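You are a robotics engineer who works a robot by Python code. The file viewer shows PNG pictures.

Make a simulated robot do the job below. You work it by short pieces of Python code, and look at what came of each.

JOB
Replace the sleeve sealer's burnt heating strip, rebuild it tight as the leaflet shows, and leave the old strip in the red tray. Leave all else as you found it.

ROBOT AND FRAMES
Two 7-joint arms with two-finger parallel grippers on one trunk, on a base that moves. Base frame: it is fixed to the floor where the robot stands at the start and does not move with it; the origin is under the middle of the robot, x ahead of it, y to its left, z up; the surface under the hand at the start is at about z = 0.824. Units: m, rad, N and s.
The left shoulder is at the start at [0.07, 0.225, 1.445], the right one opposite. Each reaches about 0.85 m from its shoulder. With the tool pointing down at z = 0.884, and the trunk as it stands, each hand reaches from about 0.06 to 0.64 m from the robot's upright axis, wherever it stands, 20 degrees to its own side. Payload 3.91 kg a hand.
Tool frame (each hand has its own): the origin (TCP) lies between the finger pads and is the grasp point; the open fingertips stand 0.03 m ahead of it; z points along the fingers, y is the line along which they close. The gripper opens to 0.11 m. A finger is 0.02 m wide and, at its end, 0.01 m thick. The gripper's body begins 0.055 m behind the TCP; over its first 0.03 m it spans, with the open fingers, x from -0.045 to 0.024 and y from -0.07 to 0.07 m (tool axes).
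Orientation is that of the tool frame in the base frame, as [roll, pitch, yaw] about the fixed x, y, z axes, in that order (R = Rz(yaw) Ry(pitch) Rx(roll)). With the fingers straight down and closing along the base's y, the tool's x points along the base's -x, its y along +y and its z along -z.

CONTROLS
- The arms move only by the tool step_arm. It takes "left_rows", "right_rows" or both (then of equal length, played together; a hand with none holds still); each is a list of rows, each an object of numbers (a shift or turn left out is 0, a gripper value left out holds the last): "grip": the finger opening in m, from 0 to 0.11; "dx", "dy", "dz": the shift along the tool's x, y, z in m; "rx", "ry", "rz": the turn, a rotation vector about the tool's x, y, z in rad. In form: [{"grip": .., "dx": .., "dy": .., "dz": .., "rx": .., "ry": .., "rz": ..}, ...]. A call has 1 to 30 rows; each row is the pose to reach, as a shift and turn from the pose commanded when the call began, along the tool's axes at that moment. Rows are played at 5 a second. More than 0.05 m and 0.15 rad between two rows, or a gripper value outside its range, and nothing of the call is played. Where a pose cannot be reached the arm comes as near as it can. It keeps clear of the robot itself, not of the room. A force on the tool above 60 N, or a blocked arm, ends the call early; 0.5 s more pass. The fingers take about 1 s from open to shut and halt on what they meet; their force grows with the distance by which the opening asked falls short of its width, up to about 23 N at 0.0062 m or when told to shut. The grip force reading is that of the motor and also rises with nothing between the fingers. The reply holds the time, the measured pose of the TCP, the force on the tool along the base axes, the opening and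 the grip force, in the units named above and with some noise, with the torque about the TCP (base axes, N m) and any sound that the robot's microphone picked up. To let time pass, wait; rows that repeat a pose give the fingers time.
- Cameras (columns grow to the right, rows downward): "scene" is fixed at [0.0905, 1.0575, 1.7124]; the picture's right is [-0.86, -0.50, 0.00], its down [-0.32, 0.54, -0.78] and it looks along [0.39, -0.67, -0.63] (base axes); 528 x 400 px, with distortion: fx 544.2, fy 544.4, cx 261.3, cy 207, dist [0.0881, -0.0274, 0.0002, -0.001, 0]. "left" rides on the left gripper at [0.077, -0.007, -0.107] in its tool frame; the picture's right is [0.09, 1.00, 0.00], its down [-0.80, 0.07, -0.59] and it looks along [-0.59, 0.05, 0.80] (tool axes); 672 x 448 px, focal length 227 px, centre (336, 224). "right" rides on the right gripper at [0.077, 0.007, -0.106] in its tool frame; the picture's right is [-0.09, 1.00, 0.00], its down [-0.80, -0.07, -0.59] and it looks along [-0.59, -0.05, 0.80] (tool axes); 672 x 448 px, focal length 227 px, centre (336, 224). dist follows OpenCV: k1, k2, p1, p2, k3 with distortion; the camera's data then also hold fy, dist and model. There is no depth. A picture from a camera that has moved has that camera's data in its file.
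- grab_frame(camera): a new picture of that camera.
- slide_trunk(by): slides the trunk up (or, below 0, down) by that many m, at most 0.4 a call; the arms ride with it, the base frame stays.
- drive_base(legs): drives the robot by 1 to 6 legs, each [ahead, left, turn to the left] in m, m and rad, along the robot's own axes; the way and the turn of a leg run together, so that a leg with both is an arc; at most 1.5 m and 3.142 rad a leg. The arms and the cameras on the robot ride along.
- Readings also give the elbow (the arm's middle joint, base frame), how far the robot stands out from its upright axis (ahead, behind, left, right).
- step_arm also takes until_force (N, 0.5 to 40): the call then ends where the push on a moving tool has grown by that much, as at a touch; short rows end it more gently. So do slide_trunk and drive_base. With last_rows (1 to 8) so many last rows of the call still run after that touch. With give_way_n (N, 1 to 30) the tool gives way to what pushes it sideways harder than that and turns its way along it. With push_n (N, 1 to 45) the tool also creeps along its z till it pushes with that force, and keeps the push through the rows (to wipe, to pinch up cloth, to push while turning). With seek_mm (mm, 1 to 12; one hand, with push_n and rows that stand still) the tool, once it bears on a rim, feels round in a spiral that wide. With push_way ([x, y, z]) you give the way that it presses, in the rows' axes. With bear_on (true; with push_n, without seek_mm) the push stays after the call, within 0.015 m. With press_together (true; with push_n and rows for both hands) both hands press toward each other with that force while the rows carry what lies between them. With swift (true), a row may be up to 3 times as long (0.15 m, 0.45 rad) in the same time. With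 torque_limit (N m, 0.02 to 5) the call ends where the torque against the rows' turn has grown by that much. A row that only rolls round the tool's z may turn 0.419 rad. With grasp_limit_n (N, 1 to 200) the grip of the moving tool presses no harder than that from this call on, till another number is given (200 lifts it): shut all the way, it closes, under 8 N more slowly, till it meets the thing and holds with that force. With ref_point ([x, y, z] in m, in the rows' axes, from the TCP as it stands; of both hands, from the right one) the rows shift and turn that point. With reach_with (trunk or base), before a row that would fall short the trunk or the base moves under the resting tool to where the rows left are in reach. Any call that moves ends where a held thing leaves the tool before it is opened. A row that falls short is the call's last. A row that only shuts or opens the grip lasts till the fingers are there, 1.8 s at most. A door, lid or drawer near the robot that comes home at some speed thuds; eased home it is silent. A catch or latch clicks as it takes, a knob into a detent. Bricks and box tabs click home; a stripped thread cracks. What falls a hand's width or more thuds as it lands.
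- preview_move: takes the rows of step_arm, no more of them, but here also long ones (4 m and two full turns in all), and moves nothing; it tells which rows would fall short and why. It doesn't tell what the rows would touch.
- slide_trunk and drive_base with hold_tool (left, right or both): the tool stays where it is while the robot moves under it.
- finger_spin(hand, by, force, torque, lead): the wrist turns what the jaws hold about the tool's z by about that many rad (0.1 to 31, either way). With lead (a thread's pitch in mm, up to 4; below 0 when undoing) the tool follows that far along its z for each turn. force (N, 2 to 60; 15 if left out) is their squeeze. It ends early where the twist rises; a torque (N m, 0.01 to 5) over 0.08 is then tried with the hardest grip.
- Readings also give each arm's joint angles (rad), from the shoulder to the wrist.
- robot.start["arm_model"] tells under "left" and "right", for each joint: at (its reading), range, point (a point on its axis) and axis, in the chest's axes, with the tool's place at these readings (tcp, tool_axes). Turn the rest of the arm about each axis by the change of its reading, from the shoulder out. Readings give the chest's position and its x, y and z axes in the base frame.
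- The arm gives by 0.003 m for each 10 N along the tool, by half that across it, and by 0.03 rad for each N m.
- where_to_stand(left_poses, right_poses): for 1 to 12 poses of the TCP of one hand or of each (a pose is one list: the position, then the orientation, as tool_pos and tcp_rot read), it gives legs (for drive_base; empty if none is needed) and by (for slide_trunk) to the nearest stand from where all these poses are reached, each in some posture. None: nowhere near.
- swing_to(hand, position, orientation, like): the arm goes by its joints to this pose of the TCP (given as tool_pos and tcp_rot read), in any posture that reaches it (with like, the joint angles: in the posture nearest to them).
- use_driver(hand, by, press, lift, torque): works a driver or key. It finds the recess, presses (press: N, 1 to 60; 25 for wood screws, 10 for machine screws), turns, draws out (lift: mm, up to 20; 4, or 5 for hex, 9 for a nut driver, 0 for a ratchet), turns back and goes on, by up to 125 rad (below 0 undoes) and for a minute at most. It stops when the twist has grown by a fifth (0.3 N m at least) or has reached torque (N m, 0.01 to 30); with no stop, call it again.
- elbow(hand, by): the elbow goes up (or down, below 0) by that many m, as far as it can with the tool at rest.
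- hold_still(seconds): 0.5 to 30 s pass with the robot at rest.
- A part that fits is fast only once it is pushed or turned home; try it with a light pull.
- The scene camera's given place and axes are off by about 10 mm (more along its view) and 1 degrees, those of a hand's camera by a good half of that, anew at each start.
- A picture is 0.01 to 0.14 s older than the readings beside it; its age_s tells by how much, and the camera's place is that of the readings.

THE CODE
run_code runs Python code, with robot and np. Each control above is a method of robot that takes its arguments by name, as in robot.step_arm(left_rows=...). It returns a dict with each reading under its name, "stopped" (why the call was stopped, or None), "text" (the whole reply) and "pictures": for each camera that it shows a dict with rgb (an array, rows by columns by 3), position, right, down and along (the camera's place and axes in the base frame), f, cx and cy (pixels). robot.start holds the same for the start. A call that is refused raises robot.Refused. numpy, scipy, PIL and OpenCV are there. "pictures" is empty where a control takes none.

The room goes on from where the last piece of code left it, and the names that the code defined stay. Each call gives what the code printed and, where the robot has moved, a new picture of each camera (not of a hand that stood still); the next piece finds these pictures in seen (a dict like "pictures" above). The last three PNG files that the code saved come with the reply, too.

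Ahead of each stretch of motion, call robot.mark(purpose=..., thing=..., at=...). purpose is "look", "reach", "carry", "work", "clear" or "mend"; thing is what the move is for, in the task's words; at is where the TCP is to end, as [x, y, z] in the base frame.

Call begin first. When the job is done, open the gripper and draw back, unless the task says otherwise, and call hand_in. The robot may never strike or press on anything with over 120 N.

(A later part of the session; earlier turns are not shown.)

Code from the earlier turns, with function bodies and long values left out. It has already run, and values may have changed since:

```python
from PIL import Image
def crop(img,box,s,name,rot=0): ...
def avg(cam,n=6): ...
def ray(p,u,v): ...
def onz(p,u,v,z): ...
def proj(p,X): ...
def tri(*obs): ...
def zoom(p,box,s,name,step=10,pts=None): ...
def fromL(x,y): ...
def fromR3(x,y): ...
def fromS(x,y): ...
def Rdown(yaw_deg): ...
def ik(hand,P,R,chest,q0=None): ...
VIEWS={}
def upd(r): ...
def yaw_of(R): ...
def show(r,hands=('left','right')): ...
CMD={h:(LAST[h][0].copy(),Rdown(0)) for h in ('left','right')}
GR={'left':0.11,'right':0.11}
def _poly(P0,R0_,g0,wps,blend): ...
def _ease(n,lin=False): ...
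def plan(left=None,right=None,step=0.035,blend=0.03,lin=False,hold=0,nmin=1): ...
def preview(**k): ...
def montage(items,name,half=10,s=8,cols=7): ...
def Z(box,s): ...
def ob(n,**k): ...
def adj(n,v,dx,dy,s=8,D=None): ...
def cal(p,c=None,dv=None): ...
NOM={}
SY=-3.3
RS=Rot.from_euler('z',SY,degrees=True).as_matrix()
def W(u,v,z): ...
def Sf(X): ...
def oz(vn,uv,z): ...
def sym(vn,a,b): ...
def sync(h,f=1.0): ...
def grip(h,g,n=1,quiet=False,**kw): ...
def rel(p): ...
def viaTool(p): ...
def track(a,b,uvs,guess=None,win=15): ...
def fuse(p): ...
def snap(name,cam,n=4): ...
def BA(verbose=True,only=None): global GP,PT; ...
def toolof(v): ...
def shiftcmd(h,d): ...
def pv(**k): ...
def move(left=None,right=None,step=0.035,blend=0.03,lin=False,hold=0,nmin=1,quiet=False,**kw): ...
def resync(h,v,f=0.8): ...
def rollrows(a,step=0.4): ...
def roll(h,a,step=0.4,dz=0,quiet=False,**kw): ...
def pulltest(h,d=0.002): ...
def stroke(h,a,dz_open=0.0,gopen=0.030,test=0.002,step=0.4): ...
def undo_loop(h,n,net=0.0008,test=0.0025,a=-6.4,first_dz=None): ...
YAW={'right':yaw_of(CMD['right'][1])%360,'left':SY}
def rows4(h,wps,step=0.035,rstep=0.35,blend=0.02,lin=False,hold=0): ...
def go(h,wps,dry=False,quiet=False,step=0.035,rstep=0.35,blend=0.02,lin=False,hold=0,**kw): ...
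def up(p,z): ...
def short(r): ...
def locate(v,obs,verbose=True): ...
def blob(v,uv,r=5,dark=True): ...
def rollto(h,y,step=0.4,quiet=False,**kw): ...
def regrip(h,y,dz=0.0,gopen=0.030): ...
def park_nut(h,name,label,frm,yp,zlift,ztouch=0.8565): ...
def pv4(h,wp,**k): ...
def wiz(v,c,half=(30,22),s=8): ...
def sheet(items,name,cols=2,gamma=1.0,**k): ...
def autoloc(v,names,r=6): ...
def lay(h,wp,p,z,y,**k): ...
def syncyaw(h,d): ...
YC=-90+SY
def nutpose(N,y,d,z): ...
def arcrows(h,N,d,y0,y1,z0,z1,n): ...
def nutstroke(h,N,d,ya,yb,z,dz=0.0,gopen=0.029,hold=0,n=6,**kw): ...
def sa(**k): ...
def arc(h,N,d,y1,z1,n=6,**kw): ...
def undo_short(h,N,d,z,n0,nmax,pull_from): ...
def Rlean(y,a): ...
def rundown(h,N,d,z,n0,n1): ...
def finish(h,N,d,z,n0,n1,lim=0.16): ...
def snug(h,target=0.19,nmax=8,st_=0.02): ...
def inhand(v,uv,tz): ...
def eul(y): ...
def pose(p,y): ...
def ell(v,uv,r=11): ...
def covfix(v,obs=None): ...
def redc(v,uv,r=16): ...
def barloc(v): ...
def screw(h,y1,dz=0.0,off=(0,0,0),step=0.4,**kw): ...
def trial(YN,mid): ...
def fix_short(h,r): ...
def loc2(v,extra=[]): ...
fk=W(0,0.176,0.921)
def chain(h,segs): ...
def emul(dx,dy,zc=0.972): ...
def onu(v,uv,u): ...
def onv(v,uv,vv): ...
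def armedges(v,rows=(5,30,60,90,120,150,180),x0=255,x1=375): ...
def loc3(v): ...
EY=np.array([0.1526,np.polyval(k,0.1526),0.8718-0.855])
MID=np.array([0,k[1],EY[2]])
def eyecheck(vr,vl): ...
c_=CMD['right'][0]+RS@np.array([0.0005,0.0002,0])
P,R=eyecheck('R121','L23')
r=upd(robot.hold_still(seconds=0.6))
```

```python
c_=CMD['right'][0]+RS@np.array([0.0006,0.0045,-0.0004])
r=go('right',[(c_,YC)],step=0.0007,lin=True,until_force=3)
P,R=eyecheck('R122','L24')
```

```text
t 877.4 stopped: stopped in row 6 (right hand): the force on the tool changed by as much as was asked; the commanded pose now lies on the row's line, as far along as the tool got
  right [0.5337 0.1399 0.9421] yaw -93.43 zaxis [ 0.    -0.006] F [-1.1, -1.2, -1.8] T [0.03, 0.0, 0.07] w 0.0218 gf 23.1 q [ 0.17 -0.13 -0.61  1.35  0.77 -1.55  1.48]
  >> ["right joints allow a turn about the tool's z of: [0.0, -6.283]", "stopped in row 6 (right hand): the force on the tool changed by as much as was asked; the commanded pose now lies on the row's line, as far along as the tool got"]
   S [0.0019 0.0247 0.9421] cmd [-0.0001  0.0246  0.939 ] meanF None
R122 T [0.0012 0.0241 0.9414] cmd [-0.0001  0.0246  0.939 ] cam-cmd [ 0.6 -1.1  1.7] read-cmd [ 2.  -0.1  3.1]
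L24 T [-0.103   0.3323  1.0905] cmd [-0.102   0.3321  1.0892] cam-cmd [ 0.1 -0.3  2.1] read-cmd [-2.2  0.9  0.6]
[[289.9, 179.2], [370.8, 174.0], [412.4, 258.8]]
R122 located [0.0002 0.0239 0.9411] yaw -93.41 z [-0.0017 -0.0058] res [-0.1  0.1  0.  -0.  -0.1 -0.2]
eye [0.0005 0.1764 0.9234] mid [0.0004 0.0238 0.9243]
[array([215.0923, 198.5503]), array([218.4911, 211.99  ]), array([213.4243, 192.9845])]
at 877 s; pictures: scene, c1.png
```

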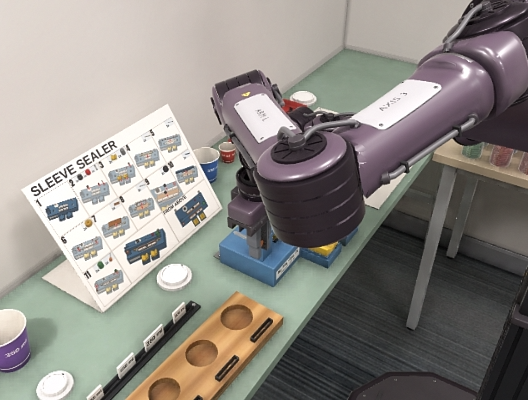

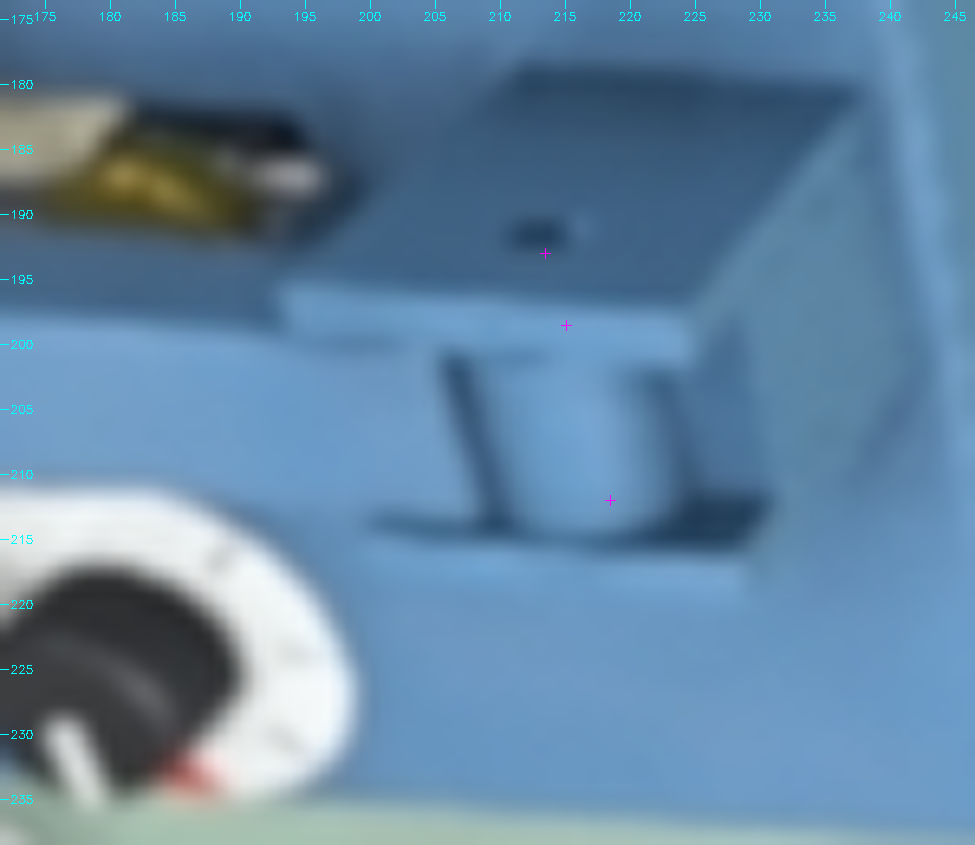

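```python
CMD['right']=(P.copy(),CMD['right'][1])
c_=P+RS@np.array([-0.0004,-0.0007,-0.0026])
r=go('right',[(c_,YC)],step=0.001,lin=True,hold=3)
P,R=eyecheck('R123','L25')
```

```text
t 878.7 stopped: None
  right [0.5333 0.1393 0.9384] yaw -93.43 zaxis [ 0.    -0.006] F [-0.2, 0.3, -2.3] T [0.06, 0.01, 0.08] w 0.0218 gf 22.8 q [ 0.16 -0.13 -0.6   1.34  0.77 -1.54  1.48]
  >> ["right joints allow a turn about the tool's z of: [0.0, -6.283]"]
   S [0.0015 0.024  0.9384] cmd [-0.0002  0.0232  0.9385] meanF [-0.12, -0.04, -2.41]
R123 T [0.0008 0.0229 0.9384] cmd [-0.0002  0.0232  0.9385] cam-cmd [ 0.2 -1.3 -0.1] read-cmd [ 1.7  0.8 -0.1]
L25 T [-0.103   0.3325  1.0904] cmd [-0.102   0.3321  1.0892] cam-cmd [ 0.2 -0.2  2. ] read-cmd [-2.1  1.1  0.5]
[[289.3, 180.5], [371.3, 175.2], [413.2, 260.5]]
R123 located [0.0001 0.0235 0.9381] yaw -93.44 z [-0.0004 -0.0065] res [-0.1  0.1  0.1 -0.   0.  -0.2]
eye [0.0004 0.176  0.9203] mid [0.0002 0.0234 0.9213]
[array([215.7081, 197.3628]), array([219.0435, 210.7626]), array([213.3564, 192.9329])]
at 879 s; pictures: scene, c1.png
```

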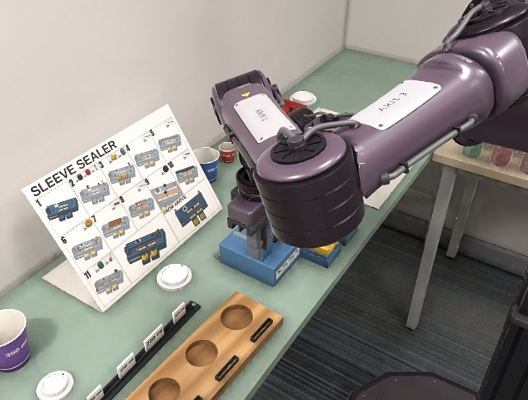

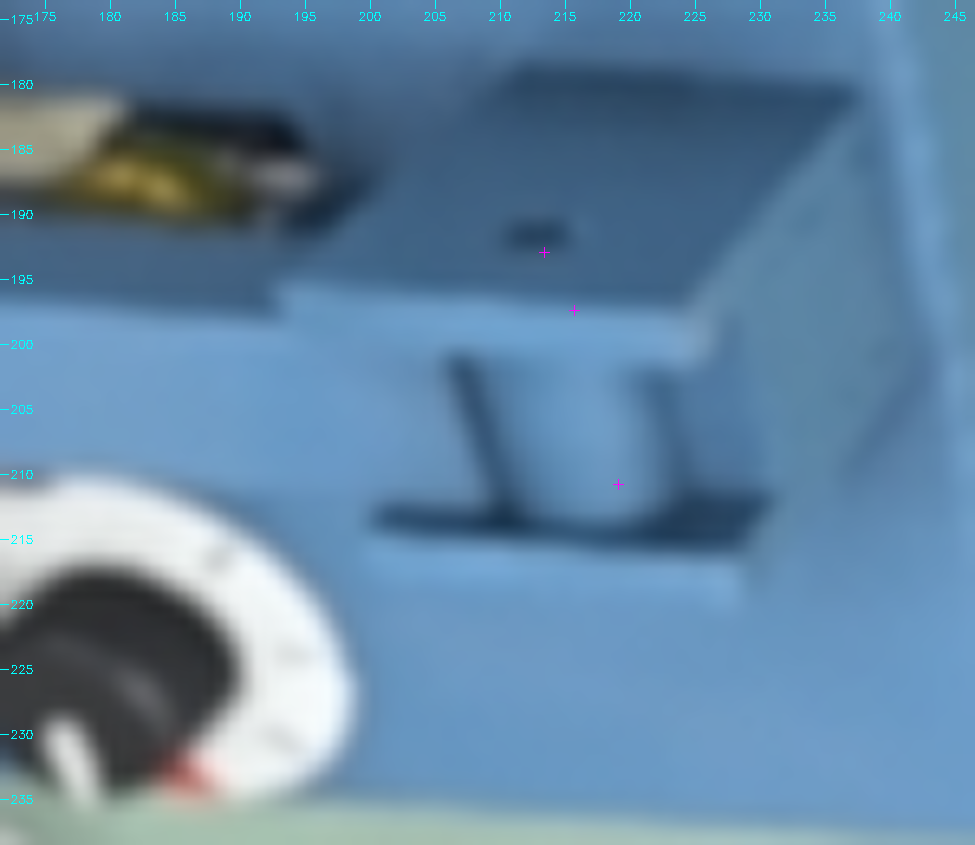

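```python
def camat(h,P,y):
    t=cal(NOM[h]); R=Rdown(y); c=dict(t); c['position']=P+R@t['position']
    for k in ('right','down','along'): c[k]=R@t[k]
    return c
p0=CMD['right'][0].copy()
for pos,y in (((-0.11,-0.05,0.985),5),((-0.13,-0.06,0.985),0),((-0.13,-0.06,0.985),15),((-0.12,-0.08,0.98),20)):
    c=camat('right',W(*pos),y); wp=[(up(p0,0.977),YC),(W(-0.06,0.0,0.985),YC+35),(W(*pos),y)]
    print(pos,y,proj(c,W(-0.018,0.175,0.9215)).round(0),proj(c,W(-0.06,0.175,0.9215)).round(0),pv4('right',wp))
for v in ('L3','L4','L5','L12','L25'): print(v,Sf(toolof(v)[0]),round(yaw_of(toolof(v)[1]),2),toolof(v)[1][:2,2].round(4))
ims=[]
for v in ('L3','L4','L25'):
    zoom(VIEWS[v],(295,175,365,285),6,'c1.png',10); ims.append(np.array(Image.open('c1.png')))
Image.fromarray(np.hstack(ims)).save('c1.png')
```

```text
(-0.11, -0.05, 0.985) 5 [525. 269.] [547. 242.] 10 every row is in reach
(-0.13, -0.06, 0.985) 0 [541. 269.] [561. 242.] 9 every row is in reach
(-0.13, -0.06, 0.985) 15 [490. 300.] [512. 279.] 10 every row is in reach
(-0.12, -0.08, 0.98) 20 [494. 310.] [518. 291.] 10 every row is in reach
L3 [-0.0304  0.1766  0.9308] -3.2 [-0.003  -0.0045]
L4 [-0.0822  0.1765  0.9301] -3.16 [-0.0022 -0.0047]
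L5 [-0.0943  0.2045  0.9506] -3.19 [-0.0025 -0.0041]
L12 [-0.0944  0.2045  0.9877] -3.21 [-0.0031 -0.0022]
L25 [-0.103   0.3325  1.0904] -3.06 [-0.0036 -0.0041]
at 879 s; pictures: scene, c1.png
```

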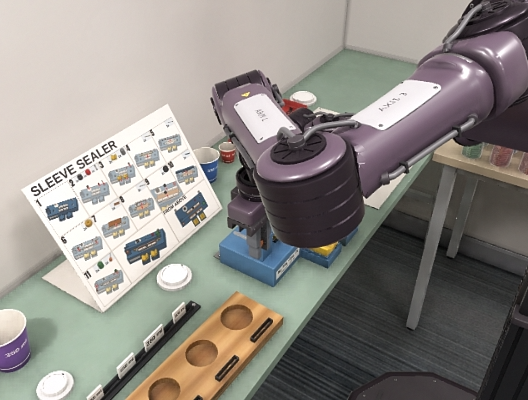

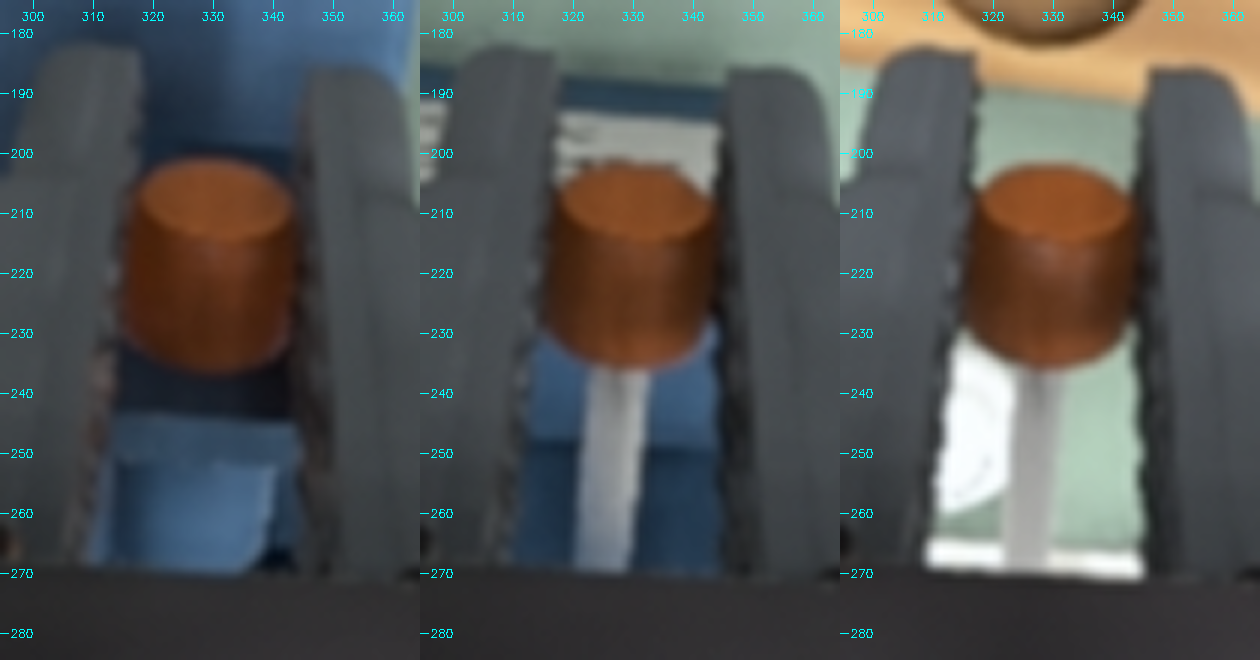

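```python
rest=W(-0.13,-0.06,0.985)
robot.mark(purpose='clear',thing='sealer arm',at=list(map(float,rest)))
r=upd(robot.step_arm(right_rows=[{'dz':0.0007},{'dz':0.0007,'grip':0.033}])); GR['right']=0.033
print(r['right_ft_force'],r['right_grip_width'])
if r['right_grip_width']<0.030: r=grip('right',0.033,quiet=True); print(r['right_grip_width'])
p0=CMD['right'][0]-np.array([0,0,0.0007]); CMD['right']=(p0,CMD['right'][1])
wp=[(up(p0,0.982),YC),(W(-0.06,0.005,0.988),YC+35),(rest,-6)]
r=go('right',wp,step=0.025,rstep=0.25,blend=0.012)
fix_short('right',r)
snap('R124','right'); snap('L26','left')
c=cal('L26'); q=proj(c,fk); zoom(VIEWS['L26'],(int(q[0])-45,int(q[1])-30,int(q[0])+30,int(q[1])+35),13,'c1.png',5)
c=cal('R124'); q=proj(c,fk); print(q); zoom(VIEWS['R124'],(int(q[0])-45,int(q[1])-45,int(q[0])+45,int(q[1])+35),11,'c2.png',5,pts=[proj(c,W(-0.018,0.175,0.9215))])
```

```text
[0.0, 0.5, 0.2] 0.0324
t 882.4 stopped: None
  right [0.398  0.0643 0.986 ] yaw -5.99 zaxis [ 0.001 -0.006] F [-0.1, 0.2, 1.4] T [-0.02, -0.02, 0.02] w 0.0324 gf 0.0 q [-0.29  0.23 -0.57  2.04  0.27 -1.67  0.44]
  >> ["right joints allow a turn about the tool's z of: [3.142, -0.349]"]
   S [-0.1293 -0.0586  0.986 ] cmd [-0.13  -0.06   0.985] meanF None
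R124 T [-0.1285 -0.0588  0.986 ] cmd [-0.13  -0.06   0.985] cam-cmd [2.4 0.9 1. ] read-cmd [0.8 1.3 1. ]
L26 T [-0.103   0.3324  1.0905] cmd [-0.102   0.3321  1.0892] cam-cmd [ 0.1 -0.4  2. ] read-cmd [-2.2  1.   0.6]
[555.6562 263.5911]
at 882 s; pictures: scene, right, c1.png, c2.png
```

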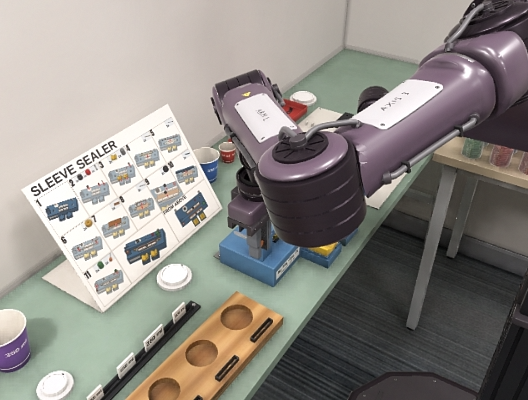

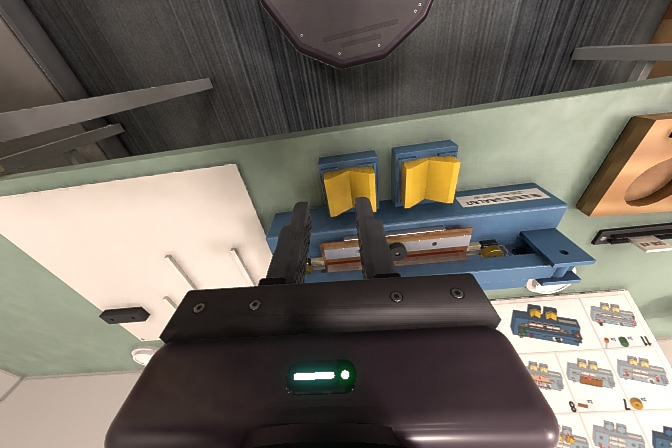

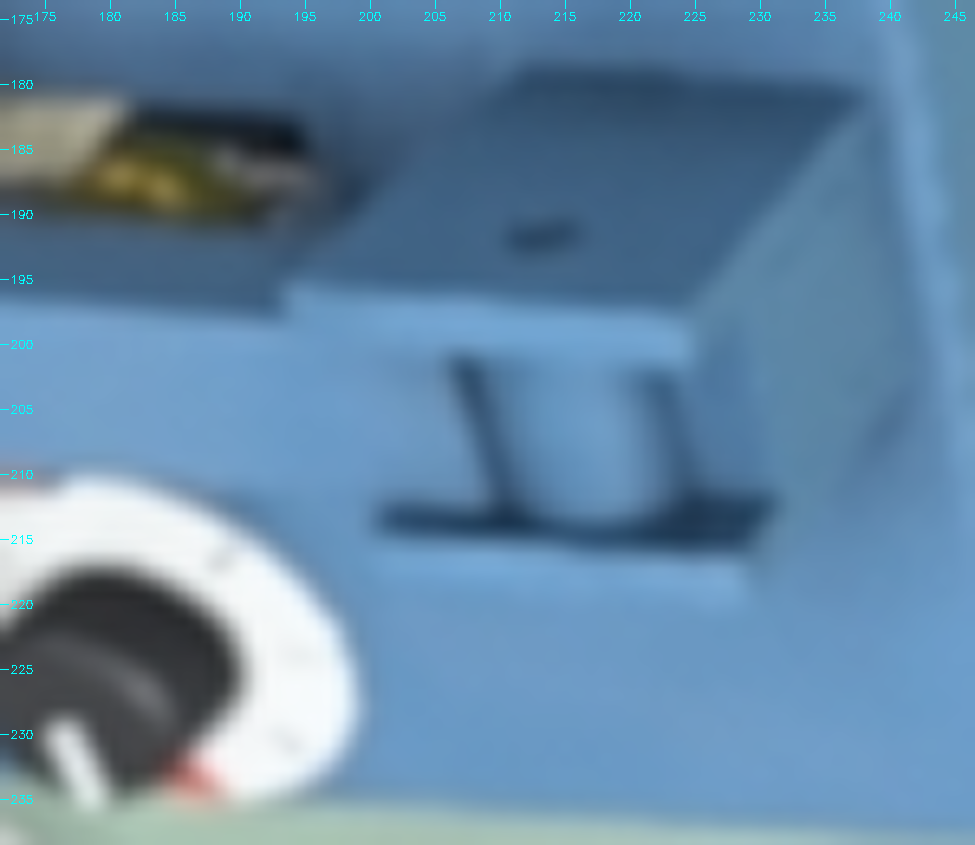

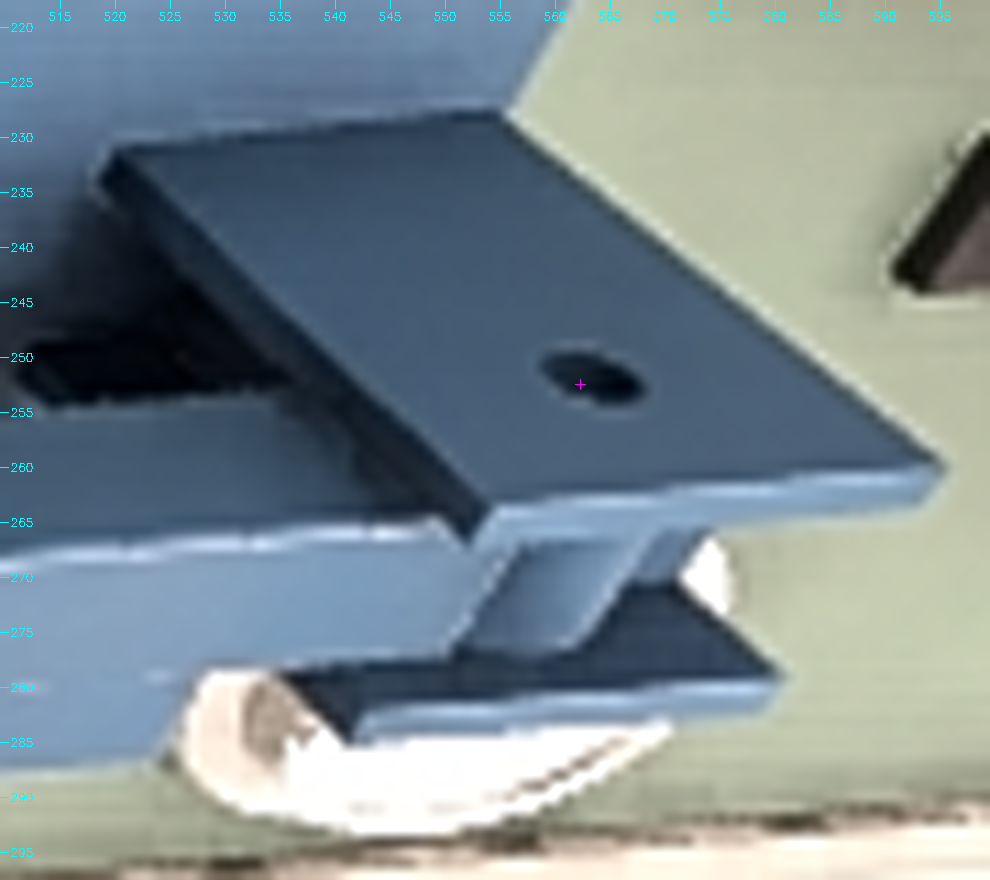

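```python
resync('left','L26',0.9); YAW['left']=SY; CMD['left']=(CMD['left'][0],Rdown(SY)); GR['left']=0.0
robot.mark(purpose='carry',thing='hinge pin',at=list(map(float,W(-0.0305,0.1765,0.9308))))
pre=W(-0.081,0.1762,0.9308)
wp=[(W(-0.098,0.20,0.965),SY),(W(-0.094,0.1762,0.9315),SY),(pre,SY)]
print(pv4('left',wp,step=0.025,blend=0.012))
r=go('left',wp,step=0.025,blend=0.012)
if r is not None:
    fix_short('left',r); snap('L27','left'); snap('R125','right')
    ims=[]
    for v in ('L4','L27'):
        zoom(VIEWS[v],(200,130,420,290),3,'c1.png',20); ims.append(np.array(Image.open('c1.png')))
    Image.fromarray(np.hstack(ims)).save('c1.png')
    zoom(VIEWS['R125'],(530,180,640,280),9,'c2.png',5,pts=[proj(cal('R125'),W(u,0.175,0.9215)) for u in (-0.018,-0.028,-0.038,-0.048,-0.058,-0.068)])
```

```text
13 every row is in reach
t 885.9 stopped: None
  left [0.458  0.2978 0.9343] yaw -3.13 zaxis [-0.004 -0.003] F [0.1, 0.0, -0.9] T [0.0, 0.03, -0.01] w 0.017 gf 23.0 q [ 0.92  0.66 -1.6   1.67 -1.16 -0.54  2.42]
  >> ["left joints allow a turn about the tool's z of: [5.76, -0.698]"]
   S [-0.0828  0.1779  0.9343] cmd [-0.081   0.1762  0.9308] meanF None
L27 T [-0.0818  0.1775  0.9343] cmd [-0.081   0.1762  0.9308] cam-cmd [0.3 0.9 3.5] read-cmd [-1.7  1.8  3.5]
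R125 T [-0.1286 -0.0593  0.986 ] cmd [-0.13  -0.06   0.985] cam-cmd [2.2 0.5 0.9] read-cmd [0.7 0.8 1. ]
at 886 s; pictures: scene, left, c1.png, c2.png
```

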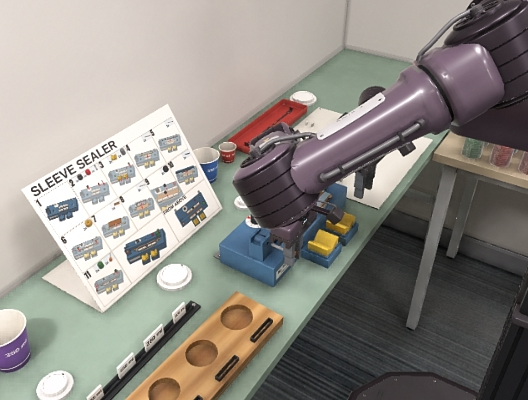

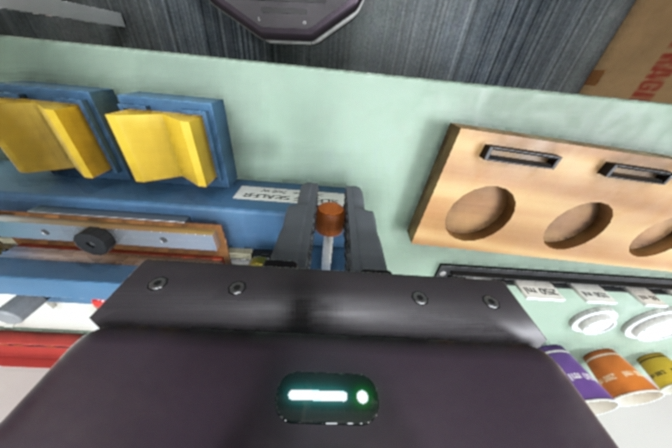

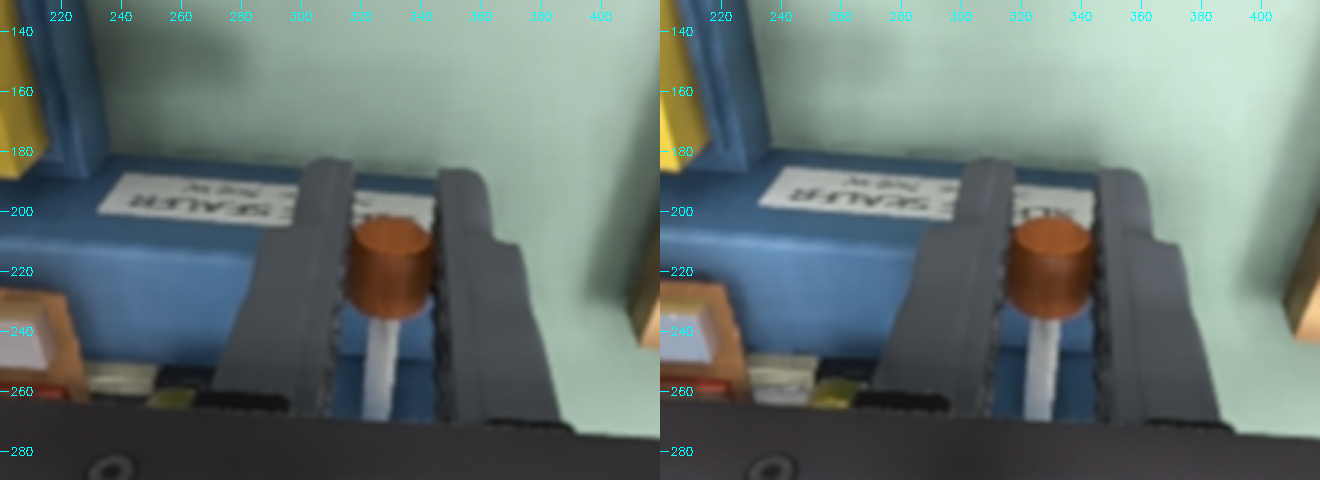

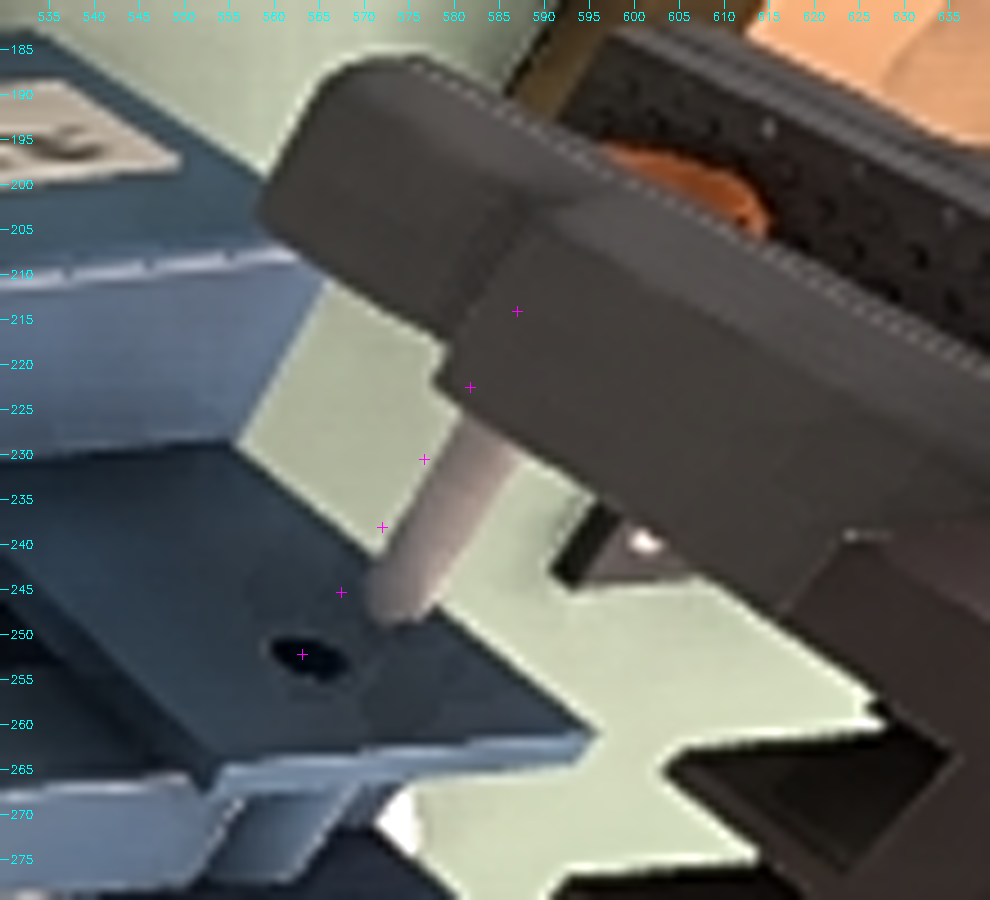

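```python
c=cal('R125'); X=W(-0.03,0.175,0.9215); q0=proj(c,X)
J=np.array([proj(c,X+RS@np.eye(3)[i]*0.001)-q0 for i in range(3)]); print('px per mm u,v,z',J.round(2))
resync('left','L27',1.0)
tgt=W(-0.0765,0.1765,0.9305)
r=go('left',[(tgt,SY)],step=0.002,lin=True,until_force=3)
def pinlook(vl,vr):
    snap(vl,'left'); snap(vr,'right'); c=cal(vr)
    zoom(VIEWS[vr],(545,205,605,265),16,'c1.png',5,pts=[proj(c,W(u,0.175,0.9215)) for u in (-0.018,-0.028,-0.038,-0.048,-0.058)])
    print([proj(c,W(u,0.175,0.9215)).round(1) for u in (-0.018,-0.028,-0.038,-0.048,-0.058)])
pinlook('L28','R126')
```

```text
px per mm u,v,z [[-0.44  0.71]
 [ 1.03 -0.1 ]
 [ 0.79  0.64]]
t 887.0 stopped: None
  left [0.4642 0.2958 0.9304] yaw -3.13 zaxis [-0.004 -0.003] F [-0.4, -0.3, 0.1] T [0.0, -0.05, -0.03] w 0.017 gf 22.8 q [ 0.92  0.64 -1.6   1.64 -1.15 -0.53  2.4 ]
  >> ["left joints allow a turn about the tool's z of: [5.76, -0.698]"]
   S [-0.0765  0.1763  0.9304] cmd [-0.0765  0.1765  0.9305] meanF None
L28 T [-0.0754  0.1761  0.9303] cmd [-0.0765  0.1765  0.9305] cam-cmd [ 2.2 -0.8 -0.3] read-cmd [-0.  -0.2 -0.1]
R126 T [-0.1286 -0.0592  0.986 ] cmd [-0.13  -0.06   0.985] cam-cmd [2.2 0.6 0.9] read-cmd [0.7 0.9 1.1]
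[array([563. , 252.1]), array([567.3, 245.3]), array([571.8, 238.1]), array([576.6, 230.5]), array([581.6, 222.5])]
at 887 s; pictures: scene, left, c1.png
```

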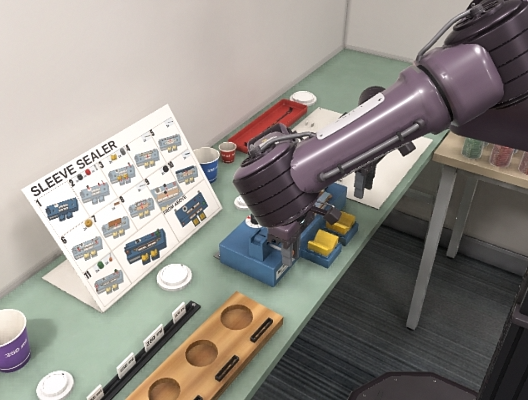

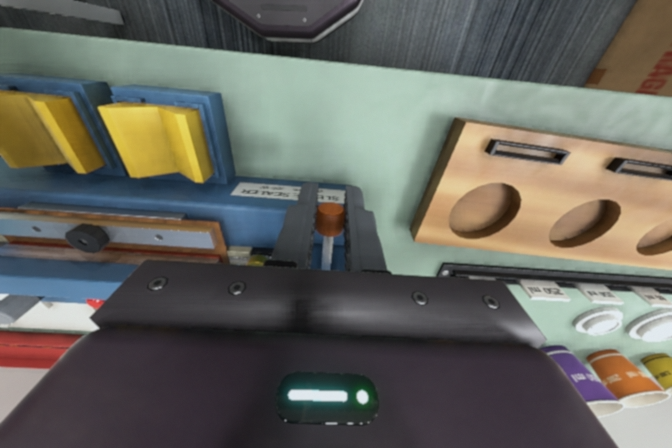

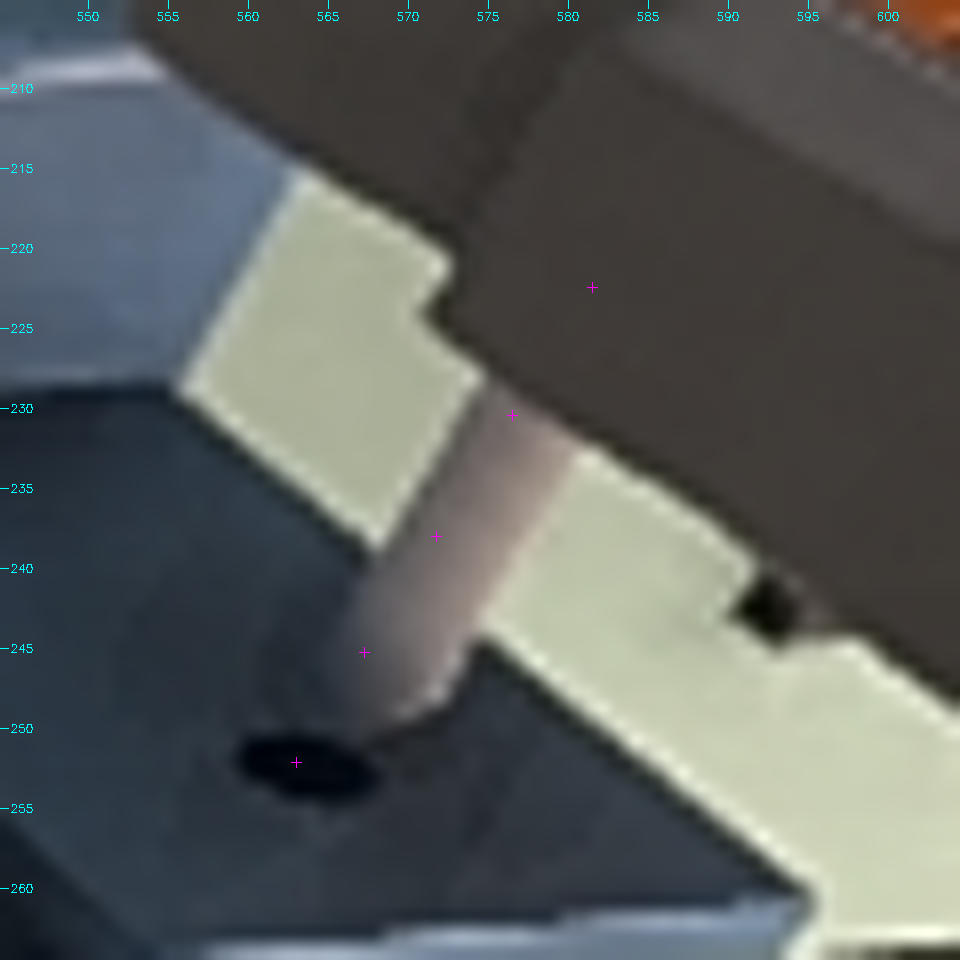

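```python
from scipy.ndimage import map_coordinates
def pinline(v,us,ref=(-0.018,0.175,0.9215)):
    c=cal(v); g=VIEWS[v]['rgb'].astype(float); out=[]
    for u in us:
        q=proj(c,W(u,ref[1],ref[2])); t=proj(c,W(u+0.001,ref[1],ref[2]))-q; t/=np.linalg.norm(t); n=np.array([t[1],-t[0]])
        s=np.arange(-9,16,0.1); pts=q[None]+s[:,None]*n[None]
        ch=[map_coordinates(g[...,k],[pts[:,1],pts[:,0]],order=1) for k in range(3)]
        G=ch[1]; d=np.gradient(np.convolve(G,np.ones(5)/5,'same')); d[:8]=0; d[-8:]=0
        a=s[np.argmin(np.where((s>-7)&(s<6),d,0))]; b=s[np.argmax(np.where((s>a+4)&(s<a+10),d,-99))]
        out.append((u,round(a,2),round(b,2),round((a+b)/2,2),round(b-a,2)))
    return out
for v in ('R125','R126'):
    print(v); 
    for o in pinline(v,np.arange(-0.048,-0.031,0.002)): print('  ',o)
c=cal('R126'); hb=blob('R126',(563.5,252.5),7); q=proj(c,W(-0.018,0.175,0.9215)); print('hole',hb,q,(np.array(hb)-q)@[0.85,0.527])
hb=blob('R124',(563.5,252),7); q=proj(cal('R124'),W(-0.018,0.175,0.9215)); print('hole',hb,q,(np.array(hb)-q)@[0.85,0.527])
hb=blob('R125',(563.5,252),7); q=proj(cal('R125'),W(-0.018,0.175,0.9215)); print('hole',hb,q,(np.array(hb)-q)@[0.85,0.527])
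```

```text
R125
   (np.float64(-0.048), np.float64(1.0), np.float64(8.8), np.float64(4.9), np.float64(7.8))
   (np.float64(-0.046), np.float64(1.2), np.float64(9.0), np.float64(5.1), np.float64(7.8))
   (np.float64(-0.044), np.float64(1.1), np.float64(8.8), np.float64(4.95), np.float64(7.7))
   (np.float64(-0.041999999999999996), np.float64(1.2), np.float64(9.1), np.float64(5.15), np.float64(7.9))
   (np.float64(-0.039999999999999994), np.float64(1.1), np.float64(8.6), np.float64(4.85), np.float64(7.5))
   (np.float64(-0.03799999999999999), np.float64(1.2), np.float64(8.6), np.float64(4.9), np.float64(7.4))
   (np.float64(-0.03599999999999999), np.float64(1.4), np.float64(8.5), np.float64(4.95), np.float64(7.1))
   (np.float64(-0.03399999999999999), np.float64(1.3), np.float64(8.9), np.float64(5.1), np.float64(7.6))
   (np.float64(-0.03199999999999999), np.float64(-2.4), np.float64(1.7), np.float64(-0.35), np.float64(4.1))
R126
   (np.float64(-0.048), np.float64(-2.9), np.float64(4.6), np.float64(0.85), np.float64(7.5))
   (np.float64(-0.046), np.float64(-2.8), np.float64(4.9), np.float64(1.05), np.float64(7.7))
   (np.float64(-0.044), np.float64(-2.8), np.float64(4.5), np.float64(0.85), np.float64(7.3))
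   (np.float64(-0.041999999999999996), np.float64(-2.4), np.float64(4.8), np.float64(1.2), np.float64(7.2))
   (np.float64(-0.039999999999999994), np.float64(-2.8), np.float64(4.4), np.float64(0.8), np.float64(7.2))
   (np.float64(-0.03799999999999999), np.float64(-2.4), np.float64(4.7), np.float64(1.15), np.float64(7.1))
   (np.float64(-0.03599999999999999), np.float64(-2.7), np.float64(4.8), np.float64(1.05), np.float64(7.5))
   (np.float64(-0.03399999999999999), np.float64(5.9), np.float64(10.5), np.float64(8.2), np.float64(4.6))
   (np.float64(-0.03199999999999999), np.float64(5.5), np.float64(13.1), np.float64(9.3), np.float64(7.6))
hole (np.float64(563.6551724137931), np.float64(252.51724137931035)) [563.0015 252.1303] 0.7595860889245519
hole (np.float64(563.5769230769231), np.float64(251.8846153846154)) [562.281  252.4748] 0.7904963622278012
hole (np.float64(563.7586206896551), np.float64(252.6551724137931)) [563.1527 252.1695] 0.7709536295142684
at 887 s; pictures: none, as the robot has not moved
```

```python
robot.mark(purpose='work',thing='hinge pin',at=list(map(float,W(-0.0305,0.1765,0.9308))))
c_=CMD['left'][0]+RS@np.array([0.040,0.0,-0.0001])
r=go('left',[(c_,SY)],step=0.002,lin=True,until_force=5)
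snap('L29','left'); snap('R127','right'); zoom(VIEWS['R127'],(510,190,620,300),8,'c1.png',10); zoom(VIEWS['L29'],(295,175,365,285),6,'c2.png',10)
```

```text
t 891.3 stopped: None
  left [0.5035 0.2913 0.9299] yaw -3.13 zaxis [-0.004 -0.003] F [0.6, -0.7, 0.5] T [0.0, -0.01, -0.02] w 0.017 gf 23.3 q [ 0.96  0.58 -1.57  1.5  -1.17 -0.48  2.34]
  >> ["left joints allow a turn about the tool's z of: [5.76, -1.047]"]
   S [-0.037   0.1741  0.9299] cmd [-0.0365  0.1765  0.9304] meanF None
L29 T [-0.0362  0.1745  0.9302] cmd [-0.0365  0.1765  0.9304] cam-cmd [ 1.  -1.6  0. ] read-cmd [-0.6 -2.4 -0.5]
R127 T [-0.1287 -0.0592  0.986 ] cmd [-0.13  -0.06   0.985] cam-cmd [2.1 0.5 1. ] read-cmd [0.6 0.9 1.1]
at 891 s; pictures: scene, left, c1.png, c2.png
```

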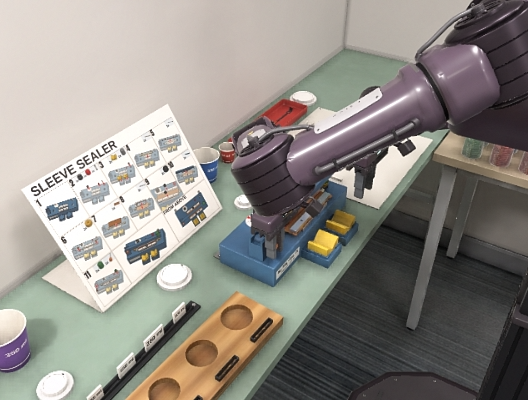

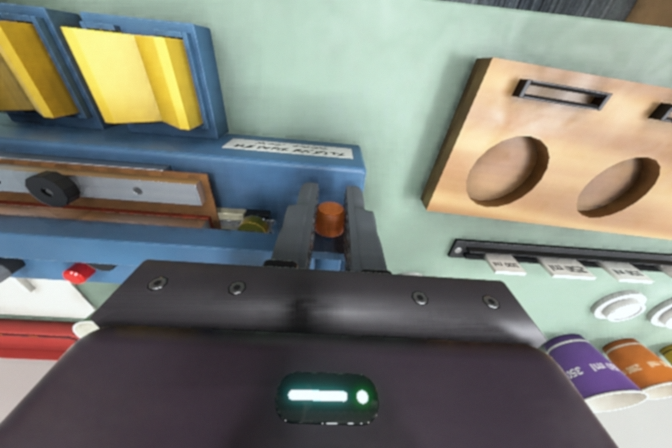

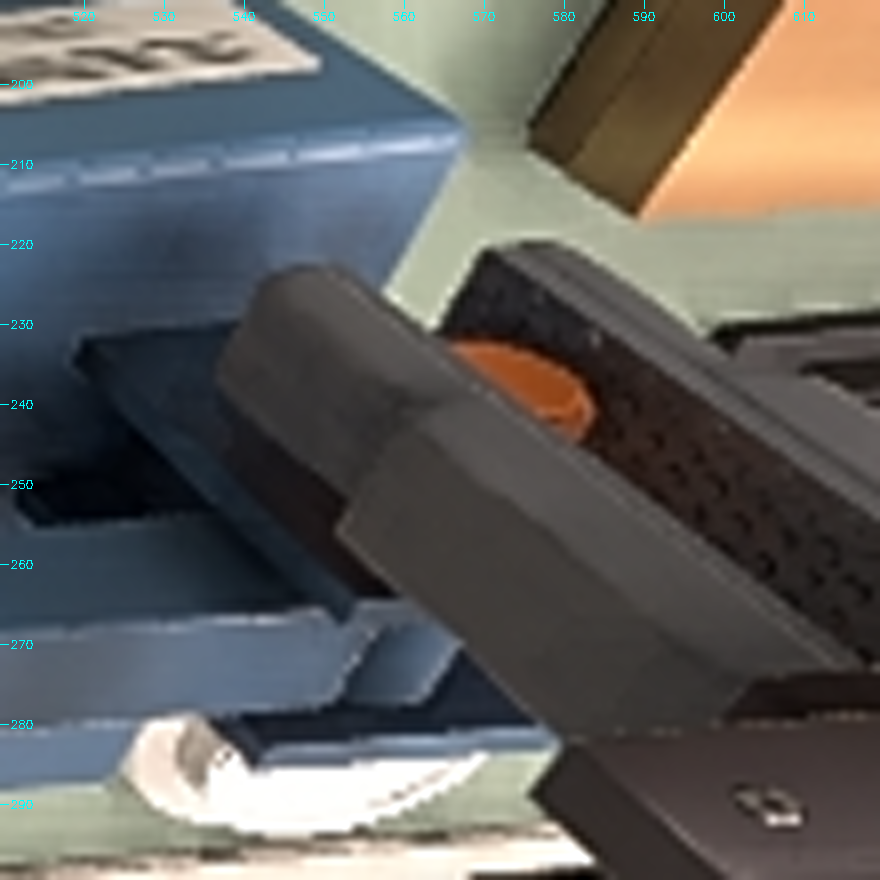

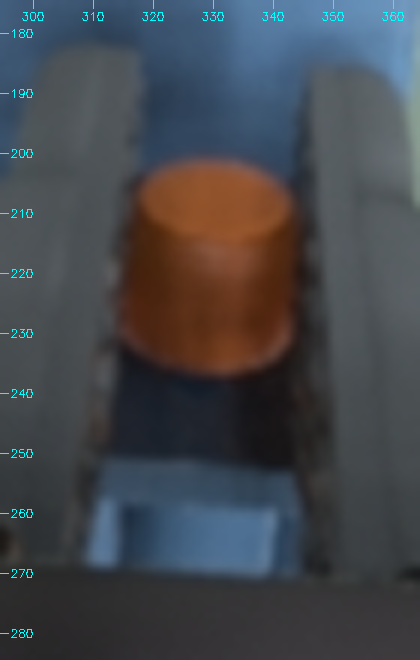

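```python
c_=CMD['left'][0]+RS@np.array([0.012,0.0004,0.0002])
r=go('left',[(c_,SY)],step=0.001,lin=True,until_force=22)
print(r['text'].split('\n')[-4:])
snap('L30','left'); snap('R128','right')
ims=[]
for v in ('L3','L30'):
    zoom(VIEWS[v],(215,130,385,285),4,'c2.png',10); ims.append(np.array(Image.open('c2.png')))
Image.fromarray(np.hstack(ims)).save('c2.png')
```

```text
t 894.0 stopped: None
  left [0.5104 0.2935 0.9298] yaw -3.47 zaxis [-0.015 -0.002] F [-11.3, 0.4, 3.2] T [-0.06, 0.15, 0.01] w 0.017 gf 22.9 q [ 0.96  0.56 -1.56  1.45 -1.18 -0.45  2.32]
  >> ["left joints allow a turn about the tool's z of: [5.76, -0.873]"]
   S [-0.0302  0.1767  0.9298] cmd [-0.0245  0.1769  0.9306] meanF None
['robot x, y, heading: [0.0877, 0.1583, -0.0]', 'stands out: [0.512, 0.265, 0.435, 0.352]', 'chest position: [0.0905, 0.1604, 1.4475]', 'chest axes: [[1.0, -0.0007, -0.0009], [0.0007, 1.0, -0.0004], [0.0009, 0.0004, 1.0]]']
L30 T [-0.0297  0.1761  0.9302] cmd [-0.0245  0.1769  0.9306] cam-cmd [-4.7 -1.1 -0. ] read-cmd [-5.7  0.1 -0.8]
R128 T [-0.1292 -0.0594  0.9858] cmd [-0.13  -0.06   0.985] cam-cmd [ 0.7 -0.2  1. ] read-cmd [0.9 1.2 0.6]
at 894 s; pictures: scene, left, c2.png
```

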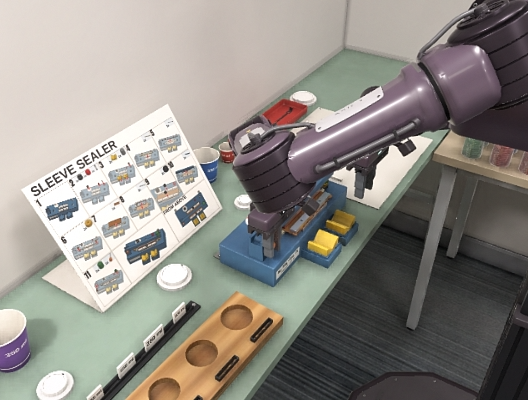

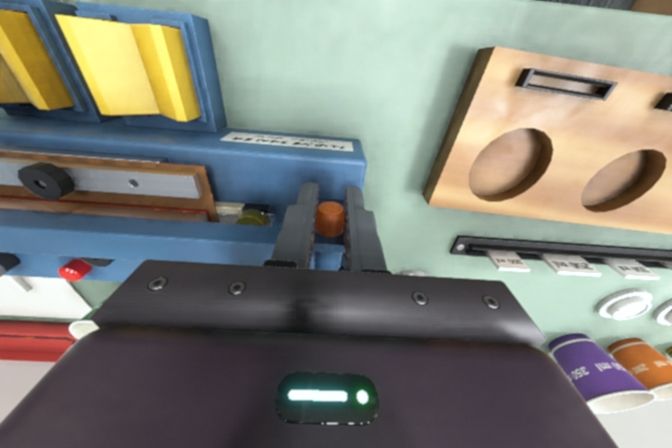

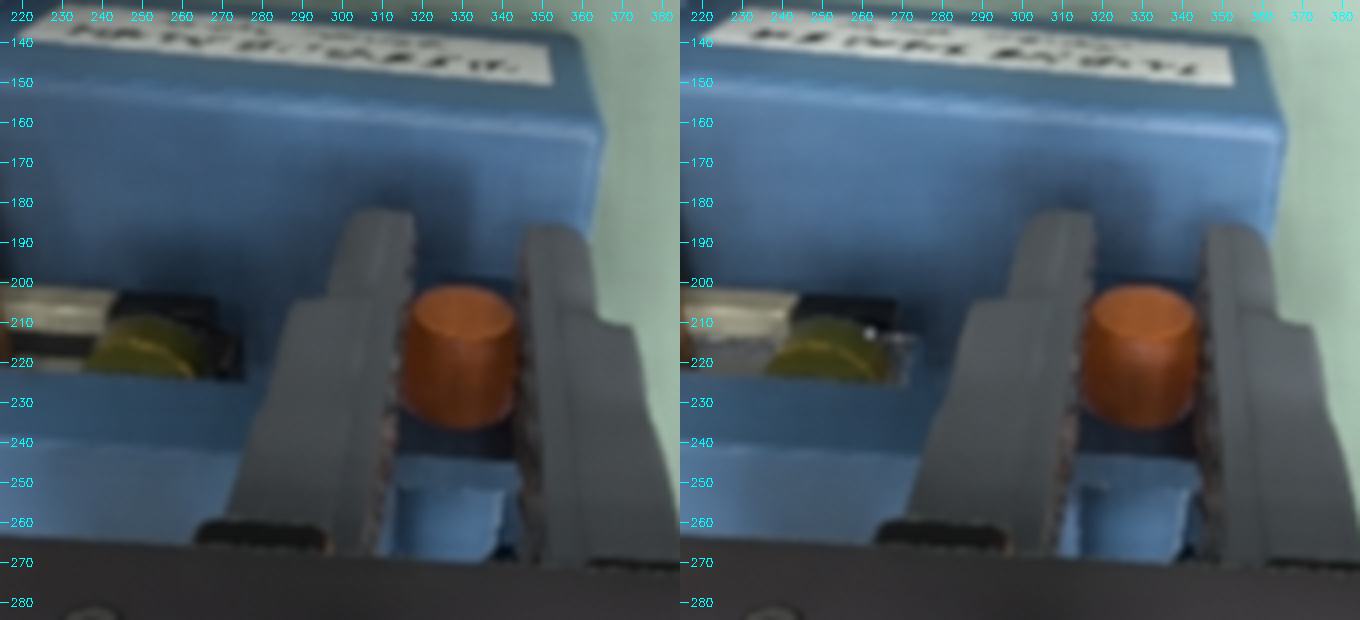

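```python
c_=W(-0.0328,0.1765,0.9304)
r=go('left',[(c_,SY)],step=0.002,lin=True,hold=4)
snap('L31','left')
ims=[]
for v in ('L3','L31'):
    zoom(VIEWS[v],(285,175,375,280),7,'c2.png',10); ims.append(np.array(Image.open('c2.png')))
Image.fromarray(np.hstack(ims)).save('c2.png')
def cheekrow(v):
    g=VIEWS[v]['rgb'].astype(float)[236:262,318:340].mean((1,2)); d=np.diff(g); i=np.argmax(d[:20]); w=d[i-2:i+3].clip(0); return 236.5+i-2+(w*np.arange(5)).sum()/w.sum()
print({v:round(cheekrow(v),2) for v in ('L3','L29','L30','L31')})
```

```text
t 895.9 stopped: None
  left [0.5092 0.293  0.9304] yaw -3.07 zaxis [-0.001 -0.004] F [0.7, -0.6, 2.9] T [0.02, -0.02, 0.02] w 0.017 gf 23.5 q [ 0.96  0.57 -1.56  1.48 -1.17 -0.47  2.33]
  >> ["left joints allow a turn about the tool's z of: [5.76, -0.873]"]
   S [-0.0314  0.1761  0.9304] cmd [-0.0328  0.1765  0.9304] meanF [0.43, -0.23, 1.95]
L31 T [-0.0312  0.1763  0.9308] cmd [-0.0328  0.1765  0.9304] cam-cmd [ 1.7 -0.   0.9] read-cmd [ 1.4 -0.5  0. ]
{'L3': np.float64(244.17), 'L29': np.float64(251.66), 'L30': np.float64(243.65), 'L31': np.float64(245.42)}
at 896 s; pictures: scene, c2.png
```

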